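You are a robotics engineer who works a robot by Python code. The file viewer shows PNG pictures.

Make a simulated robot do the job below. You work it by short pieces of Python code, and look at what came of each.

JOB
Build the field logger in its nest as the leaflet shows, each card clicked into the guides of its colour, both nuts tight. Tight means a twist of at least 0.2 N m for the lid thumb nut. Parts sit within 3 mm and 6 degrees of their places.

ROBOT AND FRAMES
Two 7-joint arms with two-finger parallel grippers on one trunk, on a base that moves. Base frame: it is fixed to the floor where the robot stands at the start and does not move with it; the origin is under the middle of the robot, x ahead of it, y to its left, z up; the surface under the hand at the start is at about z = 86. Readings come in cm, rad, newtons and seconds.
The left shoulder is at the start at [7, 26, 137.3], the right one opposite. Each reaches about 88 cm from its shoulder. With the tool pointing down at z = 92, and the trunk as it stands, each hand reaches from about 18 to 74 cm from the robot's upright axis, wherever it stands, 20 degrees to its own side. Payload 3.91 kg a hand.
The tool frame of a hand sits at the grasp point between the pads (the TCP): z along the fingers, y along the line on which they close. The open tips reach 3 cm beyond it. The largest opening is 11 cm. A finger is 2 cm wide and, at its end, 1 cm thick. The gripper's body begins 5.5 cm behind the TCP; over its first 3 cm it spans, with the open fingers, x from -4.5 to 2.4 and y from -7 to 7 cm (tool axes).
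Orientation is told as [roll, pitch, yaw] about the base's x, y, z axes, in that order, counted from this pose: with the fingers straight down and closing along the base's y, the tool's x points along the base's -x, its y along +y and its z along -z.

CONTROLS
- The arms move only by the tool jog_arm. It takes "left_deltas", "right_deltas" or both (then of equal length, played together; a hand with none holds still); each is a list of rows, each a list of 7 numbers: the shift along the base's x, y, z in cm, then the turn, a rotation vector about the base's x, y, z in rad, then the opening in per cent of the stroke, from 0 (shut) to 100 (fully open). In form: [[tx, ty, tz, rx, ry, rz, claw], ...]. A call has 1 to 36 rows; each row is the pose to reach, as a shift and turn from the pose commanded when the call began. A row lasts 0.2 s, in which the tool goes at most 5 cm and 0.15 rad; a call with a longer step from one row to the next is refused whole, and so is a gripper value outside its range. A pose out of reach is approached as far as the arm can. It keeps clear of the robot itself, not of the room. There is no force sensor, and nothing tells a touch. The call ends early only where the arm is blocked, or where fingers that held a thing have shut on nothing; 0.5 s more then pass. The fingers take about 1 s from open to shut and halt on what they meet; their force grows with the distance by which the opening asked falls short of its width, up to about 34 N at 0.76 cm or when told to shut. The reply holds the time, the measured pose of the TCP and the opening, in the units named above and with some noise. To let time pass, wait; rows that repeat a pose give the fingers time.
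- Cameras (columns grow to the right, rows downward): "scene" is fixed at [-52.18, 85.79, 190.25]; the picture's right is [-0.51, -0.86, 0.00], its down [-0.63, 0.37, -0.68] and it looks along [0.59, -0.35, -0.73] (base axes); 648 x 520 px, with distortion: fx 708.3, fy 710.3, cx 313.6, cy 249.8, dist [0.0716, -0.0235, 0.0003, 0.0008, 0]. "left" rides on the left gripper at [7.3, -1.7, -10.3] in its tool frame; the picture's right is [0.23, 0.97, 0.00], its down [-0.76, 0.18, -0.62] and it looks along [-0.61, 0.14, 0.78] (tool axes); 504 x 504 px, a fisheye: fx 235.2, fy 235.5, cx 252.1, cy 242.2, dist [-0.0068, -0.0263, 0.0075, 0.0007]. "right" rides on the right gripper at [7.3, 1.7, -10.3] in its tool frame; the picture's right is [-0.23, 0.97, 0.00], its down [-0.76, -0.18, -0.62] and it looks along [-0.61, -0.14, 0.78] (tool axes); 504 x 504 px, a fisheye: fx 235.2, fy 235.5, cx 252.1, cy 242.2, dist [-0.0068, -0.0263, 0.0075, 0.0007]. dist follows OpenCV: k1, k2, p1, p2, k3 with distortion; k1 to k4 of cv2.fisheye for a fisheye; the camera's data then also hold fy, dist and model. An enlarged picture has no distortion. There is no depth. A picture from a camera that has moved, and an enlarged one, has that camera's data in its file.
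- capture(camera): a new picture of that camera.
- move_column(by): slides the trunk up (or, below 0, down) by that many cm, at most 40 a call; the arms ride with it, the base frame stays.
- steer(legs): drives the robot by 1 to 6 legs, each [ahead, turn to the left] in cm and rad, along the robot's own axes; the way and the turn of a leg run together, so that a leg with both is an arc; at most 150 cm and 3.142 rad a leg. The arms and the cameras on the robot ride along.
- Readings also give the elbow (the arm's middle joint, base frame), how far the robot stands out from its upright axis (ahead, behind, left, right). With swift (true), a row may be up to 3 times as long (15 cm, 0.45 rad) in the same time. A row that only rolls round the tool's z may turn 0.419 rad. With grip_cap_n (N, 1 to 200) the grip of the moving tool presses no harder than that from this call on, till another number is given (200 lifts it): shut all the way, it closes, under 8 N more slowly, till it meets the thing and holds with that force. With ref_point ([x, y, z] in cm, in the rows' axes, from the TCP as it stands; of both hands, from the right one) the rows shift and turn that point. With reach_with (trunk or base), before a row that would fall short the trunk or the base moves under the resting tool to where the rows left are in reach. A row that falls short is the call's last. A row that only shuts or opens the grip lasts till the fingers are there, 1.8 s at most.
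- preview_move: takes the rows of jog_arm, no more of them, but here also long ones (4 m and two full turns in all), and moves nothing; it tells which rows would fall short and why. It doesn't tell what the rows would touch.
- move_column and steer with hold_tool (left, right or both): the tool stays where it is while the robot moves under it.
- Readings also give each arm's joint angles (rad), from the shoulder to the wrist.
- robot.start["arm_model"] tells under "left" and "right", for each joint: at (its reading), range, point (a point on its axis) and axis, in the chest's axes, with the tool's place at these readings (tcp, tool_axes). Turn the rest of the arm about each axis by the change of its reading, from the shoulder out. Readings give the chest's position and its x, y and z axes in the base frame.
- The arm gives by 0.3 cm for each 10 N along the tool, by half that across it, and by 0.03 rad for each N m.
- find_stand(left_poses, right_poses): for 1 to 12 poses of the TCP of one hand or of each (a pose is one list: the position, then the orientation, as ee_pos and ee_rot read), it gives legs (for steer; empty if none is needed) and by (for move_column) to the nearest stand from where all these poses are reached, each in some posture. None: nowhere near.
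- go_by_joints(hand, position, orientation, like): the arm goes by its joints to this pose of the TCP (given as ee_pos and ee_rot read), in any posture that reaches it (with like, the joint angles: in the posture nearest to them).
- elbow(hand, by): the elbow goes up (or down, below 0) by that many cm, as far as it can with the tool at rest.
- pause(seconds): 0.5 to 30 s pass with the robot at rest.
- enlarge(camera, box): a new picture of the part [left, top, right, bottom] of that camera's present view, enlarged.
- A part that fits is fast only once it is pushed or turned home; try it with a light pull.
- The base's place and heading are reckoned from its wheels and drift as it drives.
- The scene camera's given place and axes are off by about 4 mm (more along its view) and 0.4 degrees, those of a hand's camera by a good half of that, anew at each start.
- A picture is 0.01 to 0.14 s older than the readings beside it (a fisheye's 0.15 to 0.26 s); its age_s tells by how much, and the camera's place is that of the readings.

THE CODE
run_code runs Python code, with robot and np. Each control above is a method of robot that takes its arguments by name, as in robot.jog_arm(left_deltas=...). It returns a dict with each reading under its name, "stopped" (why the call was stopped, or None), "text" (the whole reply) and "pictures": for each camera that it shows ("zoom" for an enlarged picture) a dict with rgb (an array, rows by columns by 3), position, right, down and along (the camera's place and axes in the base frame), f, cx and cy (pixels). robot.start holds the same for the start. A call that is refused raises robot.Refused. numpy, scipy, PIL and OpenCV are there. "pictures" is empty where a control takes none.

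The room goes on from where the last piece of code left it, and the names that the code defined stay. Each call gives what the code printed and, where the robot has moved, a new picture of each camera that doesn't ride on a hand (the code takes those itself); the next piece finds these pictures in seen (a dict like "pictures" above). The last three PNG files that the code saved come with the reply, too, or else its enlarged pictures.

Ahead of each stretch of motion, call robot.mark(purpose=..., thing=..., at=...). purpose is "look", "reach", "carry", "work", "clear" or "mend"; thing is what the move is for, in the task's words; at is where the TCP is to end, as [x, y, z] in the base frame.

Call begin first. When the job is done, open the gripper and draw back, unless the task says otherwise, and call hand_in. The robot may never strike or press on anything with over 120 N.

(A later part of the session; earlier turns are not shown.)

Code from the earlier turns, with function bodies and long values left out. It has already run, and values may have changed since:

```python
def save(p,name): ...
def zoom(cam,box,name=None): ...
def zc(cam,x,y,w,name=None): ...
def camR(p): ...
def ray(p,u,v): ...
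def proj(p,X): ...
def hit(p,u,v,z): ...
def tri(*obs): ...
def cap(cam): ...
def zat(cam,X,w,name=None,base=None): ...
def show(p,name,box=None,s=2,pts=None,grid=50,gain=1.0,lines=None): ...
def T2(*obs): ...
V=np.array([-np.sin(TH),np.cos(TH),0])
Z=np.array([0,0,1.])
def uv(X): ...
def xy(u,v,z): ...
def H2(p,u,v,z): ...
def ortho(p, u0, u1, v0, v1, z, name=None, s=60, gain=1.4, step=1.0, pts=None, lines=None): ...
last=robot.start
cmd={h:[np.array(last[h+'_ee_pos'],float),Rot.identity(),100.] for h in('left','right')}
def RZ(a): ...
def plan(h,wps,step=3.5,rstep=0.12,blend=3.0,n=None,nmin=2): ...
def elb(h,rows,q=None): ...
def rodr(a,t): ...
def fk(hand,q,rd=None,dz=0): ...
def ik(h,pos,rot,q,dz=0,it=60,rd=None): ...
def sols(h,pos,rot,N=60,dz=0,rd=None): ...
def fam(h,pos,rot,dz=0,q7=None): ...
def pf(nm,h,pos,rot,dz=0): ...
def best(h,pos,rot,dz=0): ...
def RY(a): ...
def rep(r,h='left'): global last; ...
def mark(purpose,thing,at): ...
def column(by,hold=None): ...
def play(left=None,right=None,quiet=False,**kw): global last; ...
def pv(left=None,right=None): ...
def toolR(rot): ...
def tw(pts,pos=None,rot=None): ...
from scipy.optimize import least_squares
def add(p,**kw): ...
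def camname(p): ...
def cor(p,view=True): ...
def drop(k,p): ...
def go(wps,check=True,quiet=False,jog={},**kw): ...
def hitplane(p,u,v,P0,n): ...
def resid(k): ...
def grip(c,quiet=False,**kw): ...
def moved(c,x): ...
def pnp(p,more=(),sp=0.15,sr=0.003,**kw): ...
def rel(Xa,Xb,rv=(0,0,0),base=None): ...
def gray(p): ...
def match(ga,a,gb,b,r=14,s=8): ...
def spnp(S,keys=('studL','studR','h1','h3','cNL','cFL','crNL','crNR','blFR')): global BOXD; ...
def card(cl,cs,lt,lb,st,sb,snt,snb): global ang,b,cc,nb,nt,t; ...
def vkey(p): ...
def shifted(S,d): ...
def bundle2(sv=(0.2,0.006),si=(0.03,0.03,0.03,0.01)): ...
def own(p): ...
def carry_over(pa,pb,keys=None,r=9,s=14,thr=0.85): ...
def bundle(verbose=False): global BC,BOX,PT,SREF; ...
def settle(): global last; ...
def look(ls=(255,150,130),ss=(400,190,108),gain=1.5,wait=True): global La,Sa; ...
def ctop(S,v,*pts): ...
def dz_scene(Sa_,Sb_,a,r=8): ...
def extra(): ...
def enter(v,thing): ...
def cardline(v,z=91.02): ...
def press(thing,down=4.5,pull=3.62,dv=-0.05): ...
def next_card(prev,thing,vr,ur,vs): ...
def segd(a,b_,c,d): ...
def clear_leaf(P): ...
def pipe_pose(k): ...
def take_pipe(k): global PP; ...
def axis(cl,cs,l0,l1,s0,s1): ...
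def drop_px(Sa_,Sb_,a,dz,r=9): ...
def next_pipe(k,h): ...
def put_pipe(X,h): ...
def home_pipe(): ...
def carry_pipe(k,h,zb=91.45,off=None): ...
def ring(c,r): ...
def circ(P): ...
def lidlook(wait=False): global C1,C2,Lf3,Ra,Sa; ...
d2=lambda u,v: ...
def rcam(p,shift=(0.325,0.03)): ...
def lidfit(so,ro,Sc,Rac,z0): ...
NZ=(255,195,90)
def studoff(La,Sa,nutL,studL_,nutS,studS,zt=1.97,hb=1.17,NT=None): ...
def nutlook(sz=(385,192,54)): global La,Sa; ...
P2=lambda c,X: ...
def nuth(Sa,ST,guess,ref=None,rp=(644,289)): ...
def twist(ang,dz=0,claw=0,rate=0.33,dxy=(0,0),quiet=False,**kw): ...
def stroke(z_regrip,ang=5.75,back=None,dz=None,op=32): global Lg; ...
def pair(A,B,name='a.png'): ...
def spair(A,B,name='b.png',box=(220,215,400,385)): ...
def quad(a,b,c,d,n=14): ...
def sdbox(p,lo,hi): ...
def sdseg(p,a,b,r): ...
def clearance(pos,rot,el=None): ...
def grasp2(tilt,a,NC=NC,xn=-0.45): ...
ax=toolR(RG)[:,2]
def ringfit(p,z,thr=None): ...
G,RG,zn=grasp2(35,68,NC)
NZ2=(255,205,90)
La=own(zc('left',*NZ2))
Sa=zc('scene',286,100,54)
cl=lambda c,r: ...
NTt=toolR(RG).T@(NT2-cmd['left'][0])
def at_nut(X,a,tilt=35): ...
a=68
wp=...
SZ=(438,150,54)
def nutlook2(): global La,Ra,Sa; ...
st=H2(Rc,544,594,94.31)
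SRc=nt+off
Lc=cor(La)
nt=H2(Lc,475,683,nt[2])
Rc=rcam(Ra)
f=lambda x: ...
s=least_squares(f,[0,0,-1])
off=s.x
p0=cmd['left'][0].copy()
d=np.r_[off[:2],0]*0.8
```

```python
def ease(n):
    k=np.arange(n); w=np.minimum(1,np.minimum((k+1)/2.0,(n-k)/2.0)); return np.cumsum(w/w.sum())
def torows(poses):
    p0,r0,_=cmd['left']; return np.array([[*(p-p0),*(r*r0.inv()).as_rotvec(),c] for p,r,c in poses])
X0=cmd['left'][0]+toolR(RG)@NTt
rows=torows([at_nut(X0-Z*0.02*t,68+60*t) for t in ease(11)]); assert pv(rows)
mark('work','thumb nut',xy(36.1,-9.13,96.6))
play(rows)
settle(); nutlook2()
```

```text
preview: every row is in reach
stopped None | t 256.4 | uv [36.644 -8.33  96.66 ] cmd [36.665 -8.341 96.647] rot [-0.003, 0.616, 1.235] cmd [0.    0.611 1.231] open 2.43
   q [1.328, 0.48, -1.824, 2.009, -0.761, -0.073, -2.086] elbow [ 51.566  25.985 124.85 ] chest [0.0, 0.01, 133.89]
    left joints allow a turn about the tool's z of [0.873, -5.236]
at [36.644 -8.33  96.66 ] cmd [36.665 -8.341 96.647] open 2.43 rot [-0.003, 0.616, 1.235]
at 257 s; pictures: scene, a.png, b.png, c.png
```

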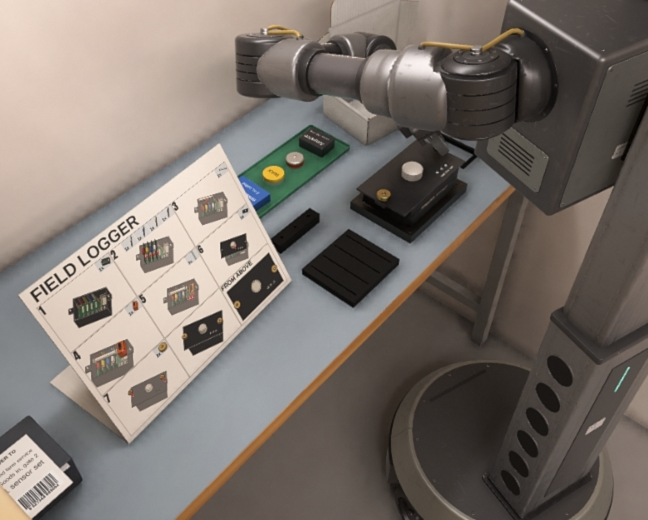

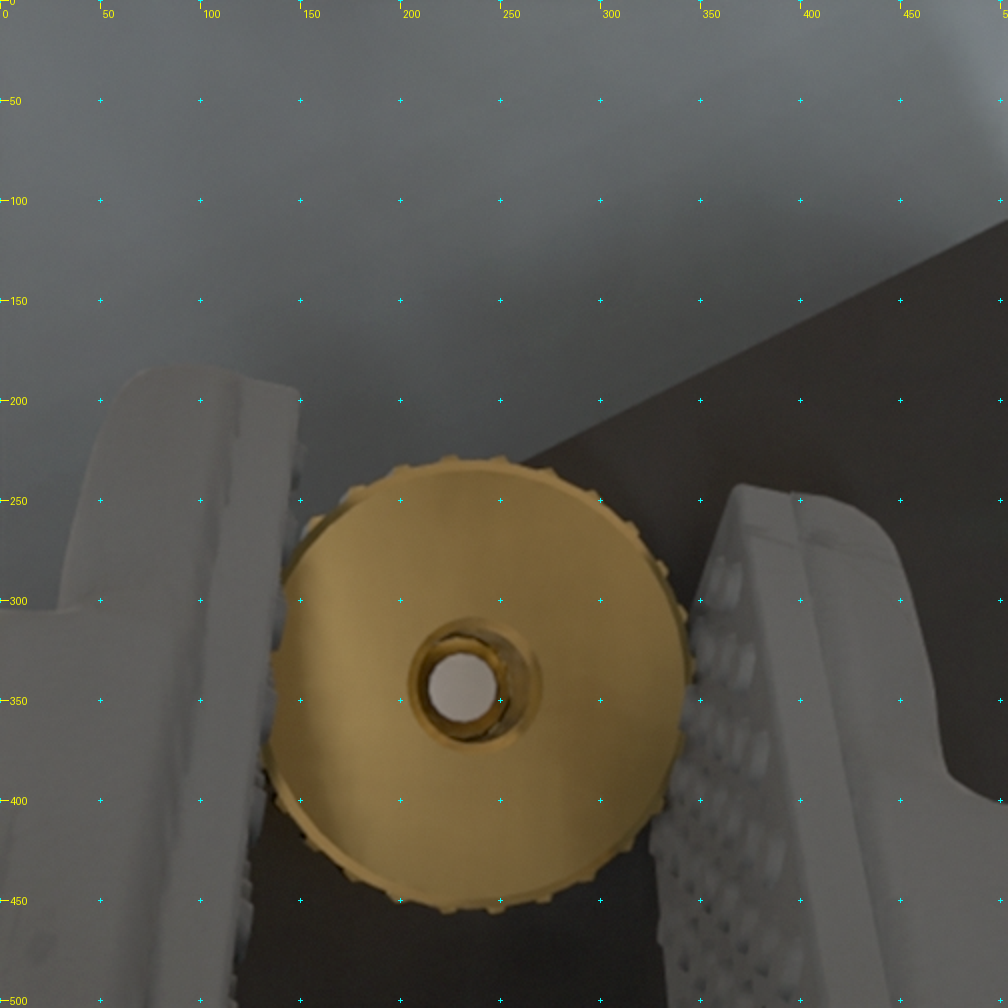

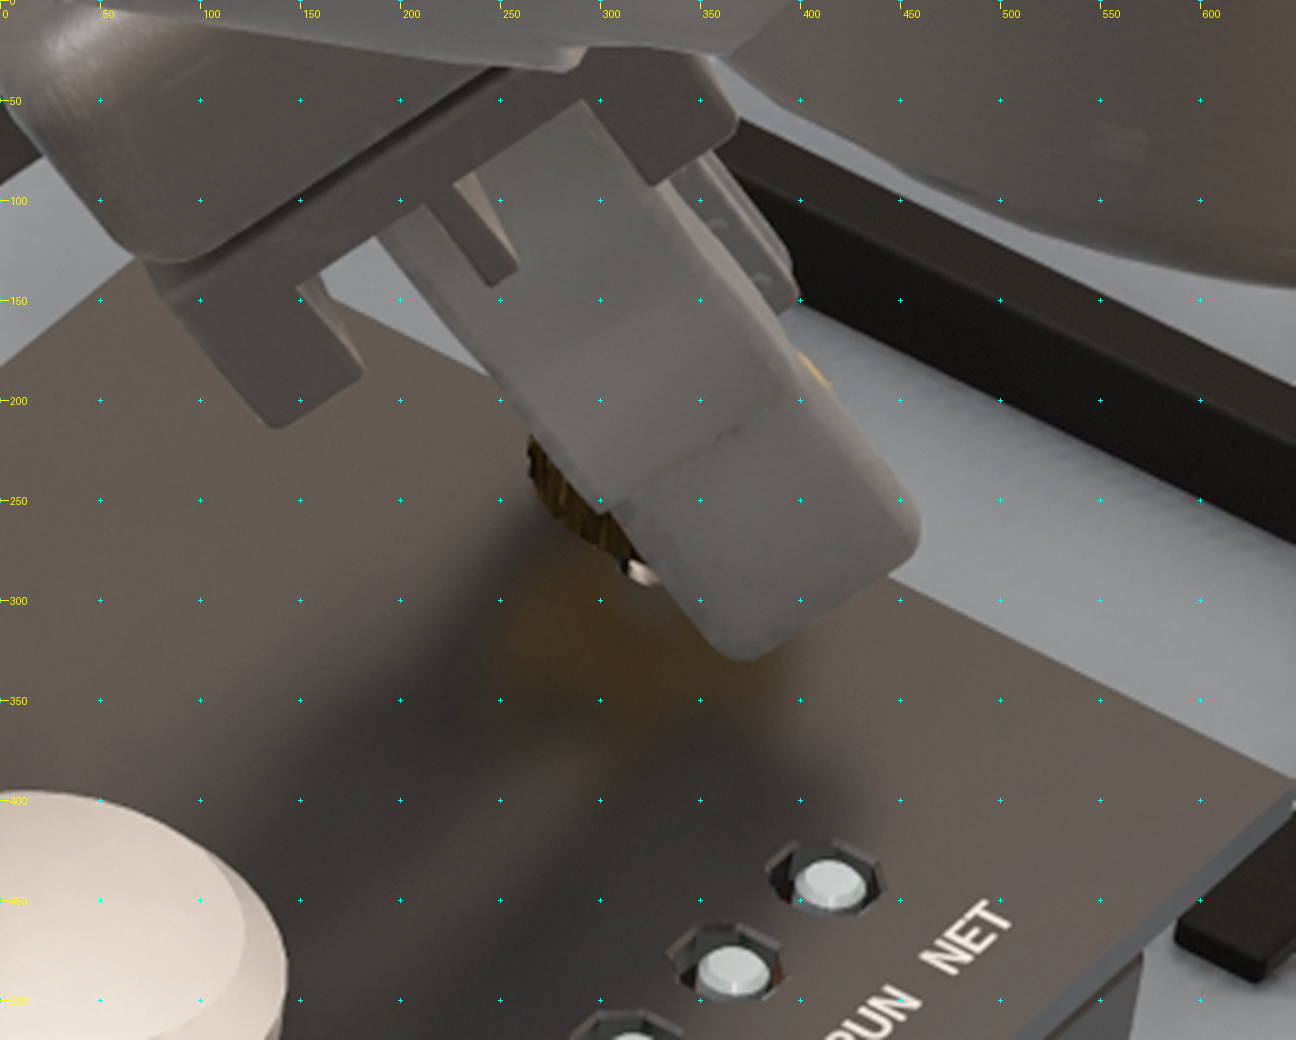

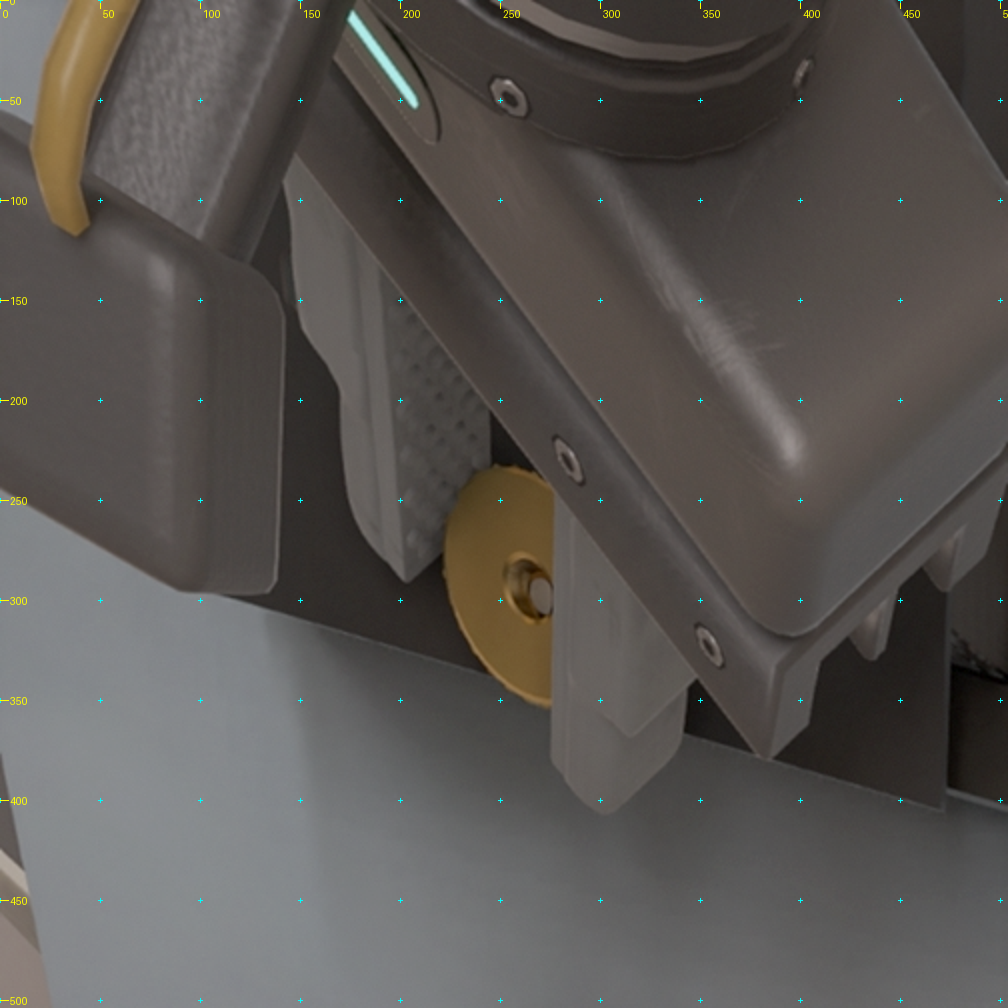

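```python
AX=xy(36.10,-9.11,0); XT=AX+Z*95.03
def pose_up(t):
    R_=RZ(np.radians(198.55-128+55*t))*RY(np.radians(35*(1-t))); n_=NTt*(1-t)+np.array([0,0,1.97])*t
    return (XT*min(1,t*3)+(X0-Z*.02)*(1-min(1,t*3))-toolR(R_)@n_,R_,38)
rows=torows([pose_up(t) for t in ease(10)]); assert pv(rows)
grip(38,quiet=True); assert last['left_opening']>3.6
play(rows)
back=2.85-last['left_joint angles'][6]; print(back)
twist(back,0,claw=34,rate=0.41)
settle()
def nutlook3():
    global La,Sa,Ra
    La=own(zc('left',*NZ)); Sa=zc('scene',*SZ); Ra=zc('right',167,60,44); show(La,'a.png',gain=1.3); show(Sa,'b.png',gain=1.3); show(Ra,'c.png',gain=1.3)
nutlook3()
```

```text
preview: every row is in reach
stopped None | t 260.0 | uv [36.139 -9.268 97.   ] cmd [36.1  -9.11 97.  ] rot [0.004, 0.0, 2.194] cmd [0.    0.    2.191] open 4.17
   q [1.538, 0.007, -1.946, 1.972, -1.234, -0.173, -0.576] elbow [ 49.879   7.913 131.82 ] chest [0.05, -0.09, 134.0]
    left joints allow a turn about the tool's z of [2.443, -3.491]
3.426
stopped None | t 262.4 | uv [36.142 -9.291 96.99 ] cmd [36.1  -9.11 97.  ] rot [0.004, 0.0, -0.662] cmd [-0.    -0.    -0.666] open 3.77
   q [1.536, 0.005, -1.936, 1.976, -1.251, -0.176, 2.857] elbow [ 50.021   7.897 131.28 ] chest [0.01, 0.04, 133.72]
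    left joints allow a turn about the tool's z of [5.934, -0.175]
at [36.129 -9.297 97.01 ] cmd [36.1  -9.11 97.  ] open 3.77 rot [0.004, -0.002, -0.667]
at 263 s; pictures: scene, a.png, b.png, c.png
```

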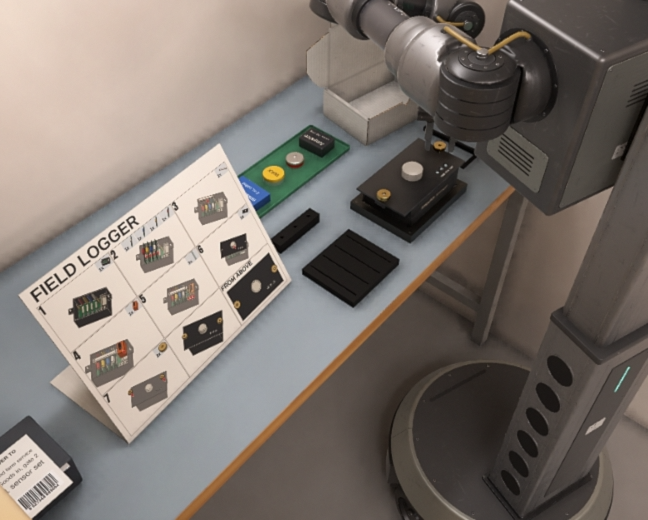

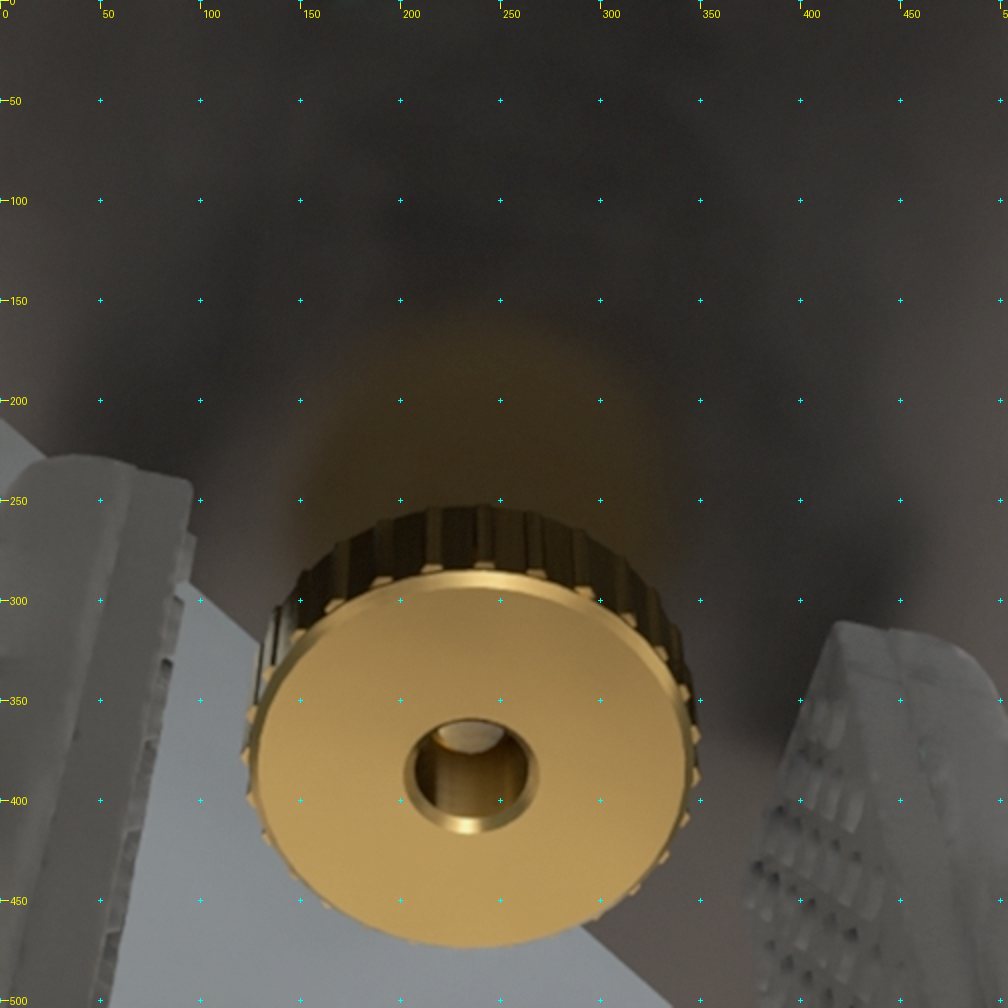

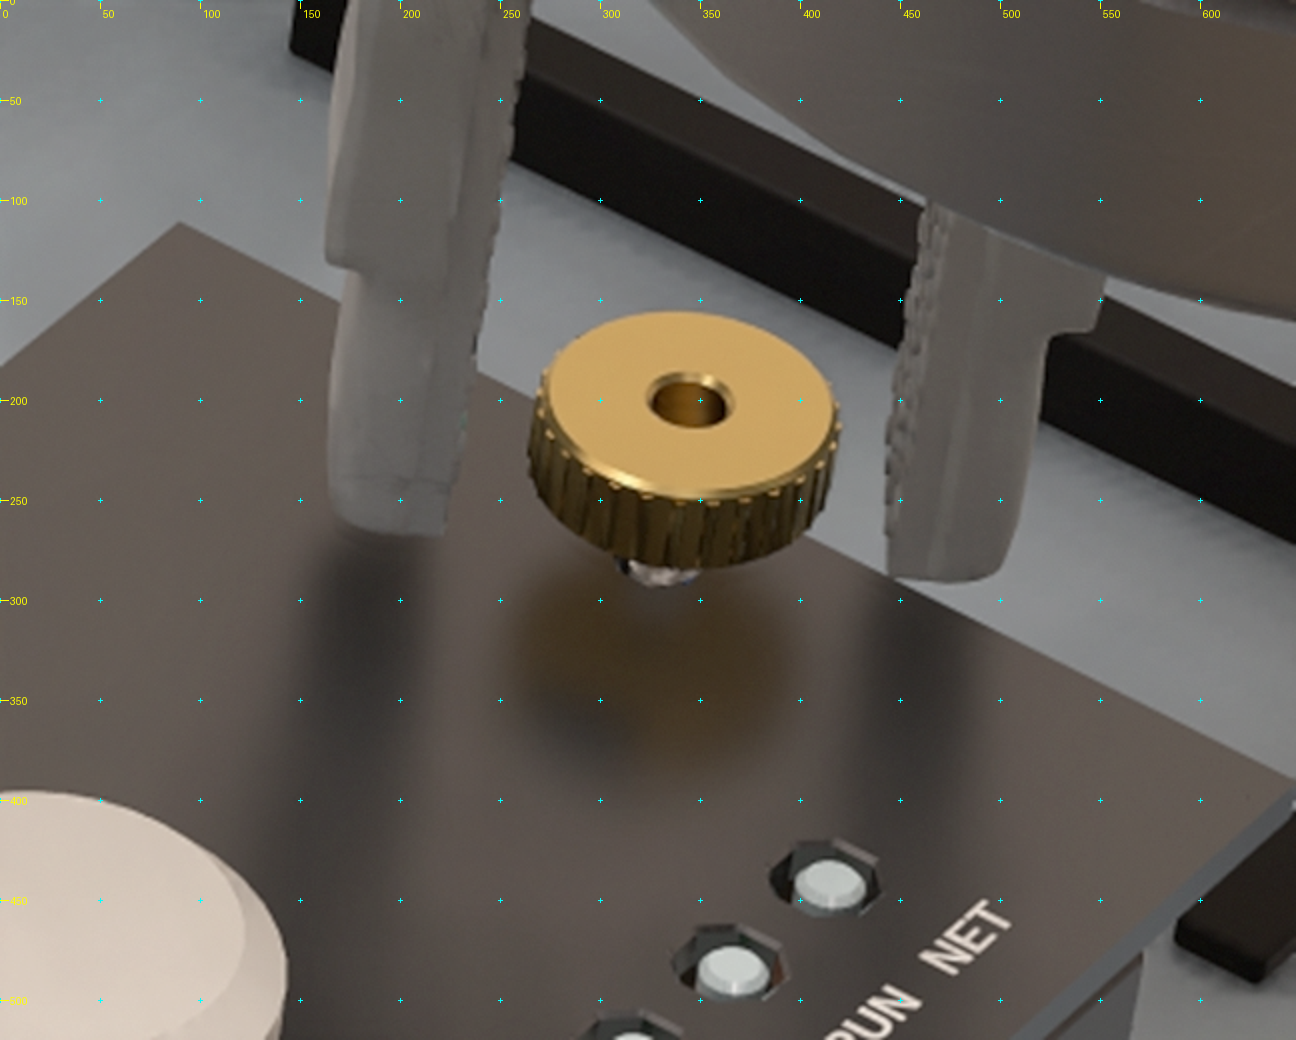

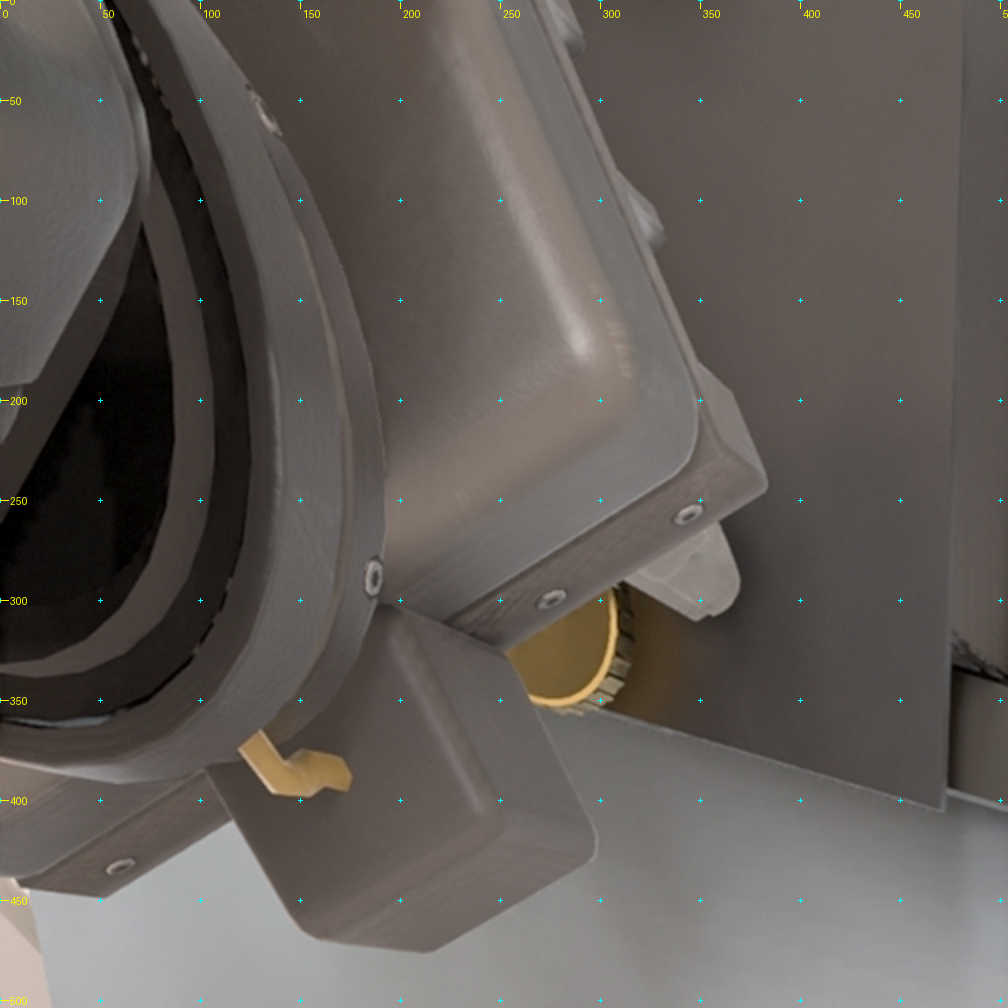

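```python
SR0=Sa
d=toolR(cmd['left'][1])@[0.03,-0.07,0]; AX=AX+d
play([[*d,0,0,0,0]]*4,quiet=True); print(last['left_opening']); assert 2.3<last['left_opening']<2.75
Lg=own(zc('left',*NZ))
twist(-5.75,-0.16,rate=0.38)
settle(); nutlook3(); pair(Lg,La)
```

```text
2.43
stopped None | t 268.1 | uv [36.063 -9.18  96.83 ] cmd [36.025 -9.123 96.84 ] rot [0.001, -0.001, -0.136] cmd [ 0.    -0.    -0.133] open 2.43
   q [1.768, -0.136, -2.265, 2.0, -0.833, -0.094, -2.819] elbow [ 47.397   3.662 139.51 ] chest [0.0, -0.03, 134.12]
    left joints allow a turn about the tool's z of [0.175, -5.934]
at [36.063 -9.18  96.83 ] cmd [36.025 -9.123 96.84 ] open 2.42 rot [0.003, -0.001, -0.136]
at 269 s; pictures: scene, b.png, c.png, a.png
```

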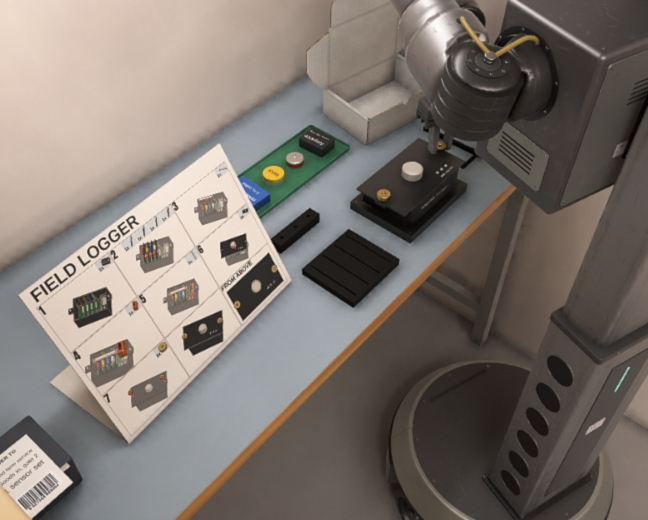

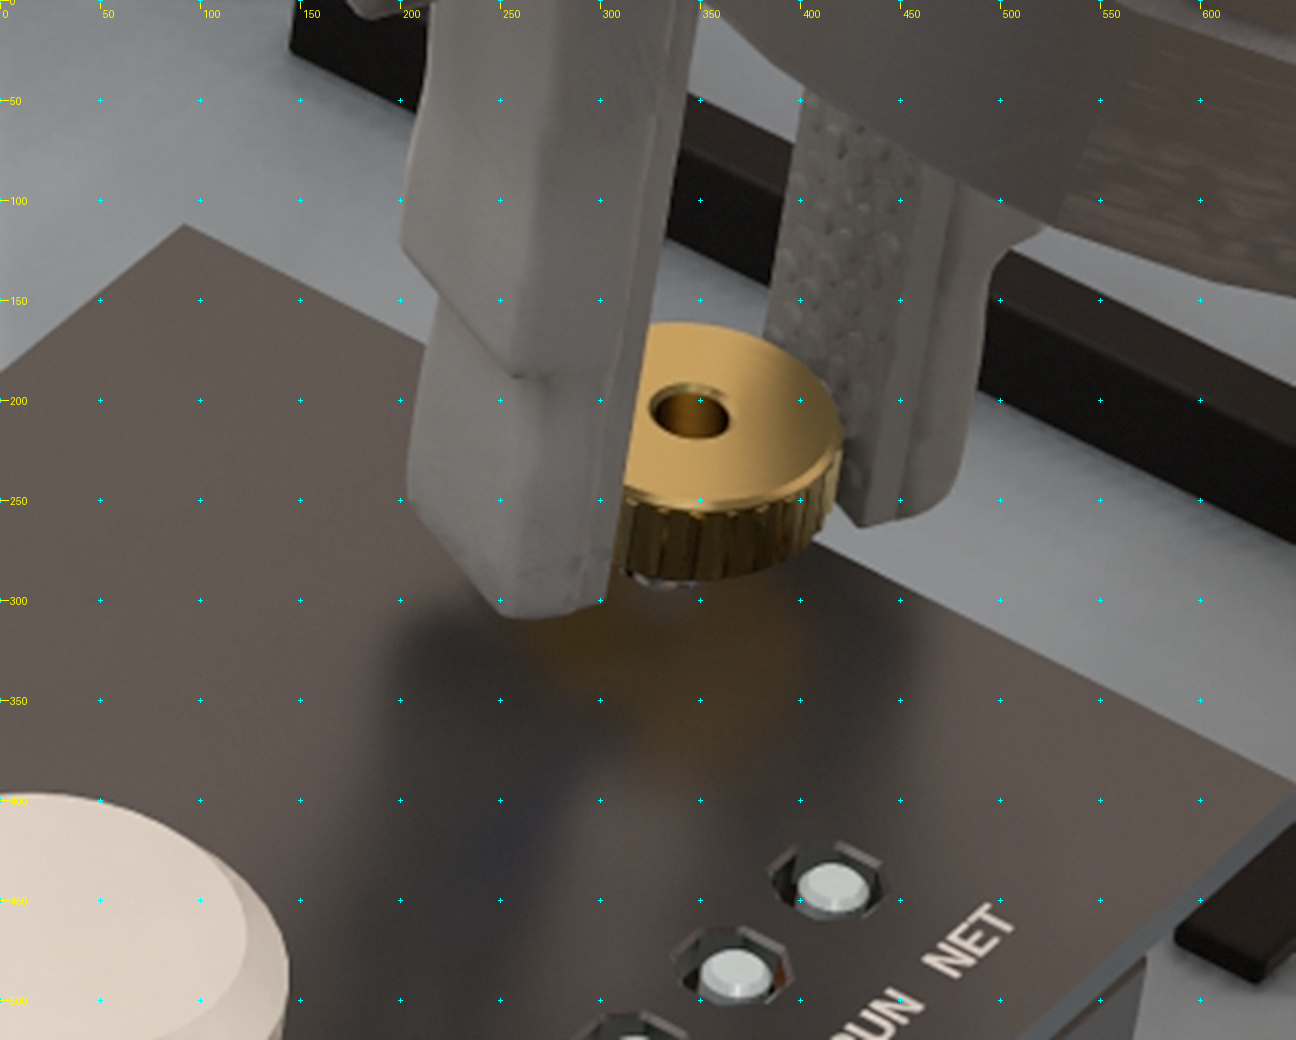

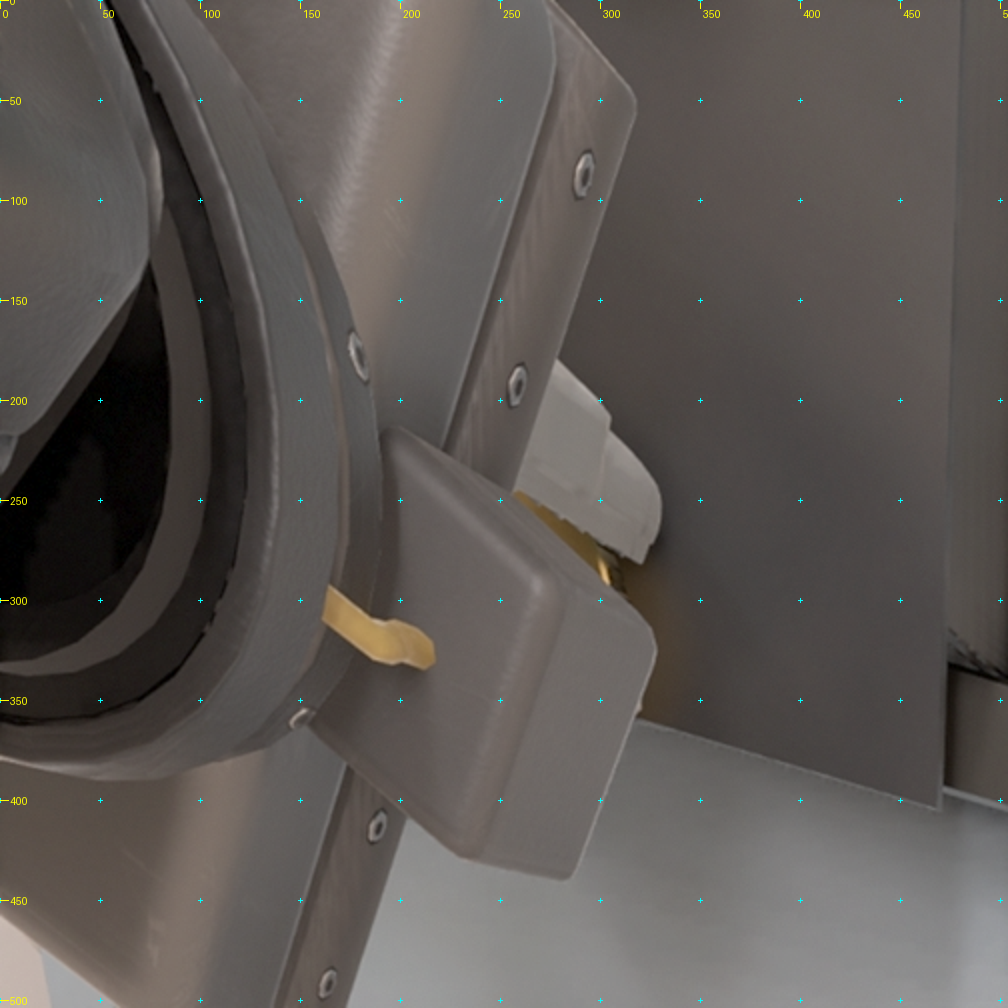

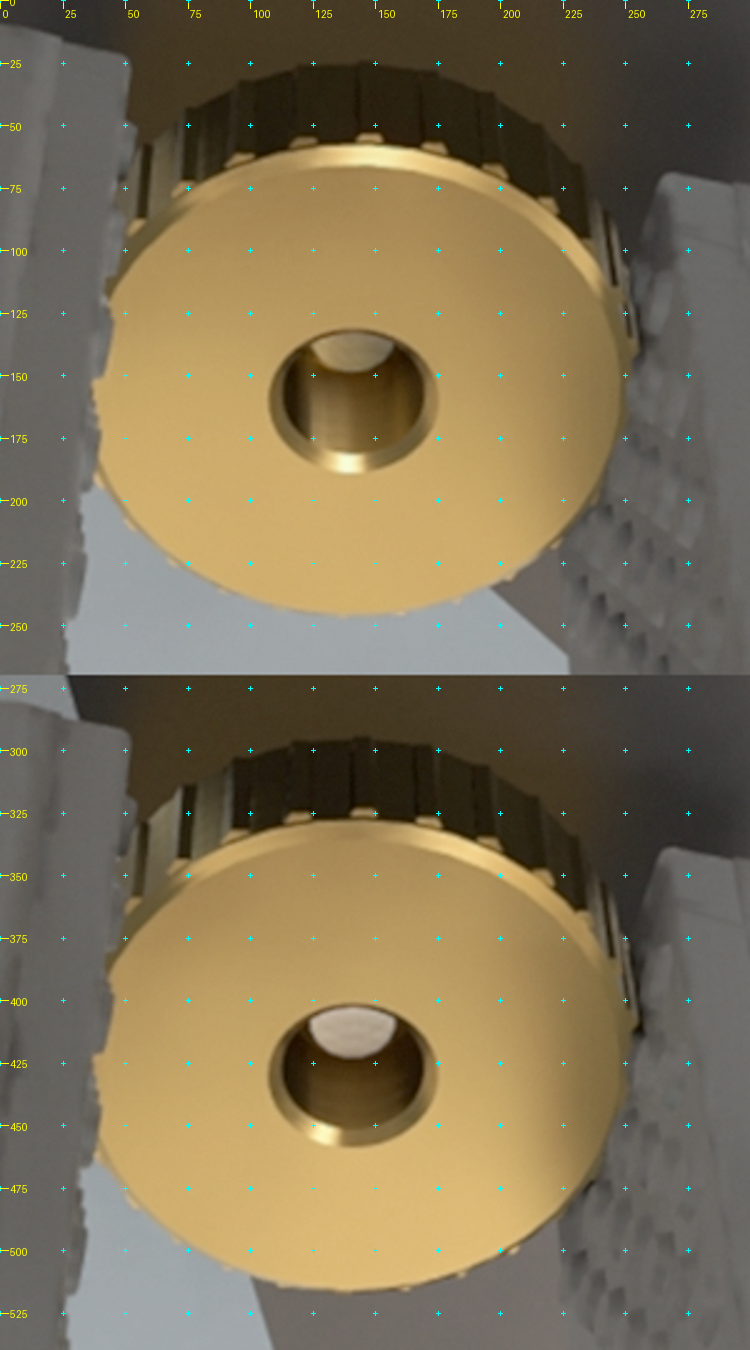

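```python
AX=xy(36.05,-9.11,0)
for zr in (96.9,96.81):
    stroke(zr)
    e=uv(last['left_elbow'])
    if e[1]<0: print('elbow near the right hand'); break
settle(); nutlook3(); pair(Lg,La)
```

```text
gripped 2.44 q7 2.861
stopped None | t 277.7 | uv [36.035 -9.17  96.67 ] cmd [36.05  -9.11  96.808] rot [0.002, -0.003, -0.135] cmd [-0.    -0.    -0.133] open 2.44
   q [1.744, -0.117, -2.229, 2.0, -0.883, -0.105, -2.824] elbow [ 47.483   3.981 138.21 ] chest [0.15, -0.16, 133.73]
    left joints allow a turn about the tool's z of [0.175, -5.934]
gripped 2.41 q7 2.852
stopped None | t 287.1 | uv [35.934 -9.063 96.56 ] cmd [36.05  -9.11  96.718] rot [-0.001, 0.002, -0.134] cmd [-0.    -0.    -0.133] open 2.41
   q [1.759, -0.129, -2.257, 2.0, -0.845, -0.094, -2.822] elbow [ 47.698   4.025 138.99 ] chest [0.05, 0.04, 133.85]
    left joints allow a turn about the tool's z of [0.175, -5.934]
at [35.934 -9.063 96.56 ] cmd [36.05  -9.11  96.718] open 2.41 rot [-0.001, 0.002, -0.134]
at 288 s; pictures: scene, b.png, c.png, a.png
```

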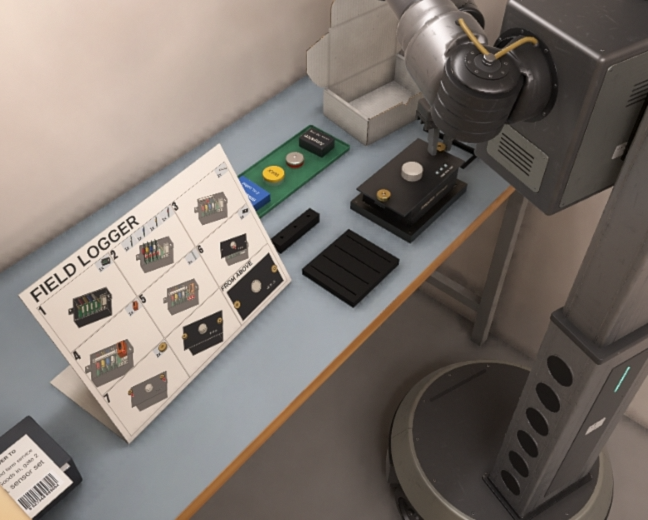

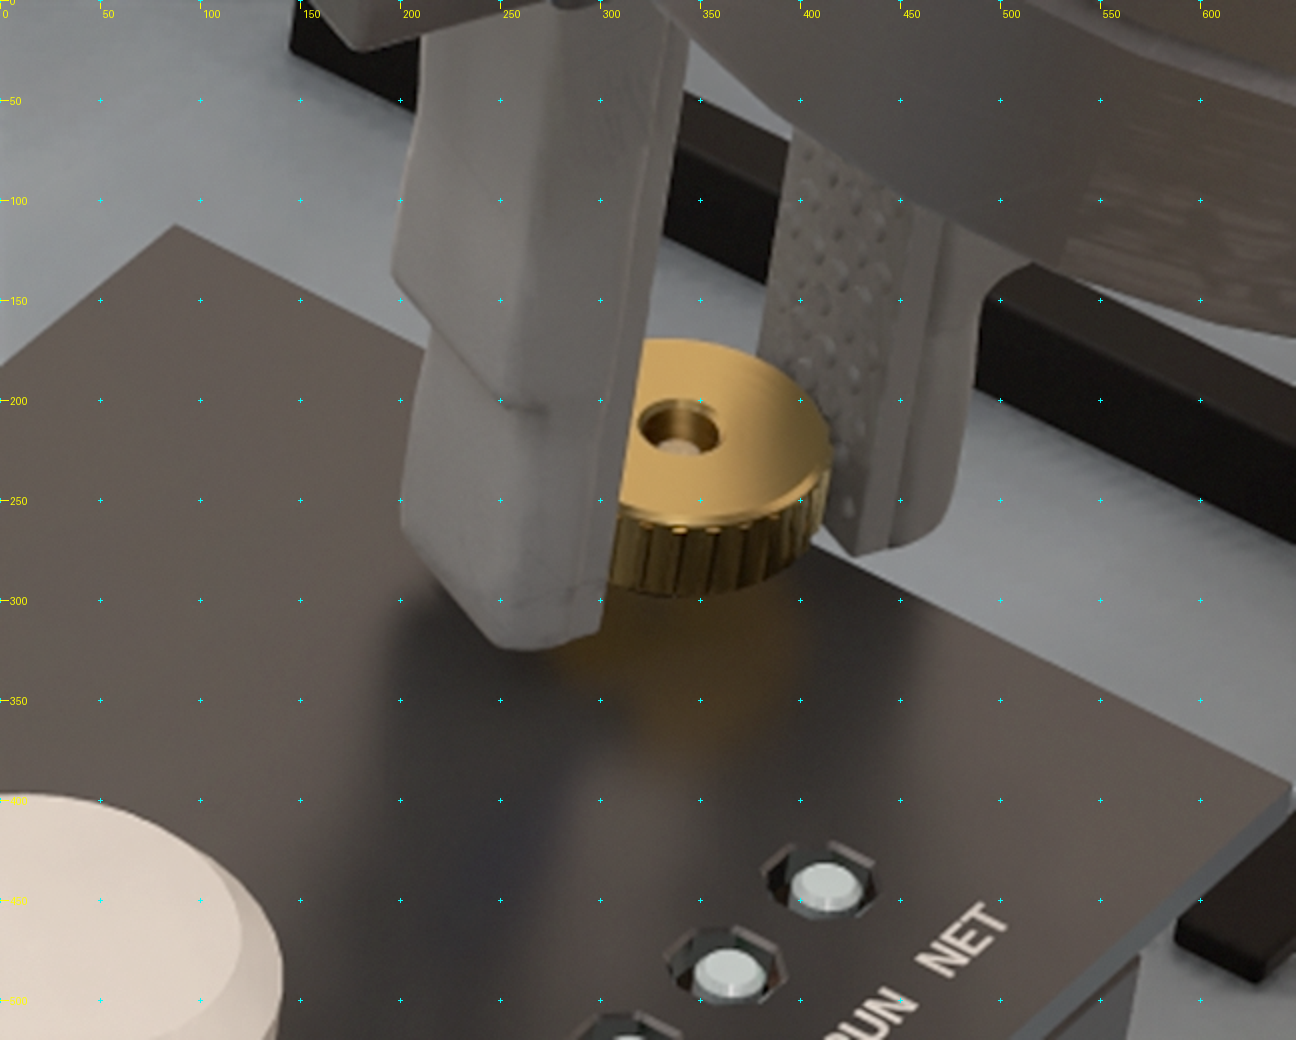

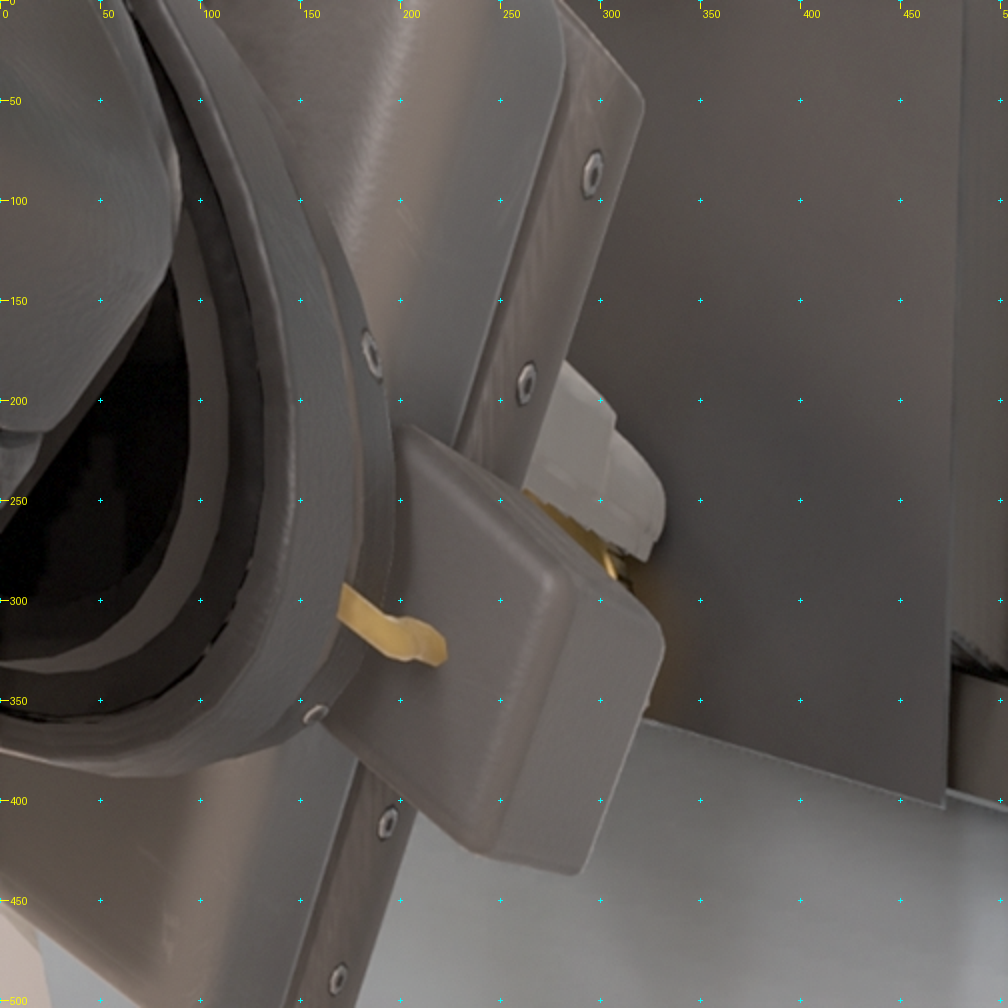

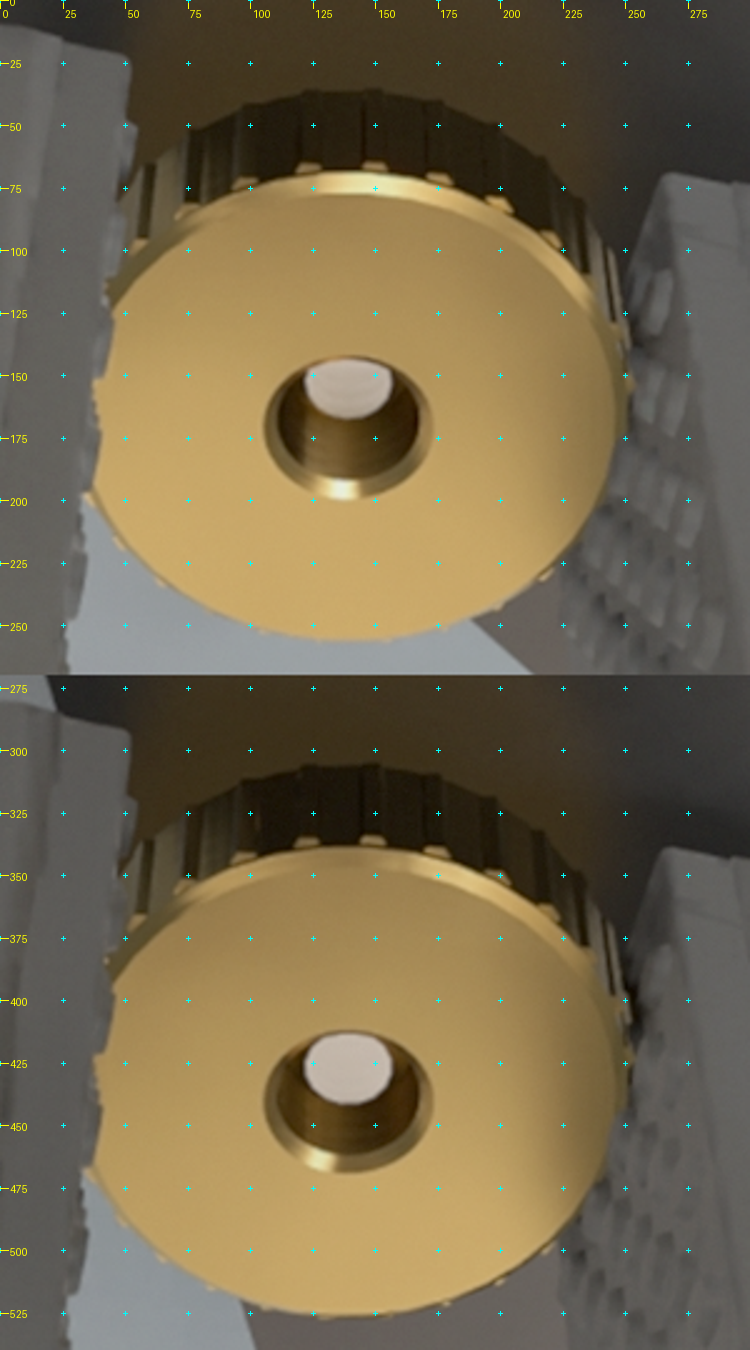

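```python
AX=xy(36.06,-9.14,0)
stroke(96.73)
settle(); nutlook3(); pair(Lg,La)
```

```text
gripped 2.43 q7 2.85
stopped None | t 297.2 | uv [36.009 -9.246 96.55 ] cmd [36.06  -9.14  96.638] rot [0.003, -0.003, -0.133] cmd [ 0.    -0.    -0.133] open 2.44
   q [1.735, -0.119, -2.234, 1.995, -0.881, -0.11, -2.827] elbow [ 48.145   4.097 138.28 ] chest [0.1, -0.0, 134.11]
    left joints allow a turn about the tool's z of [0.175, -5.934]
at [36.009 -9.246 96.55 ] cmd [36.06  -9.14  96.638] open 2.44 rot [0.003, -0.003, -0.133]
at 298 s; pictures: scene, b.png, c.png, a.png
```

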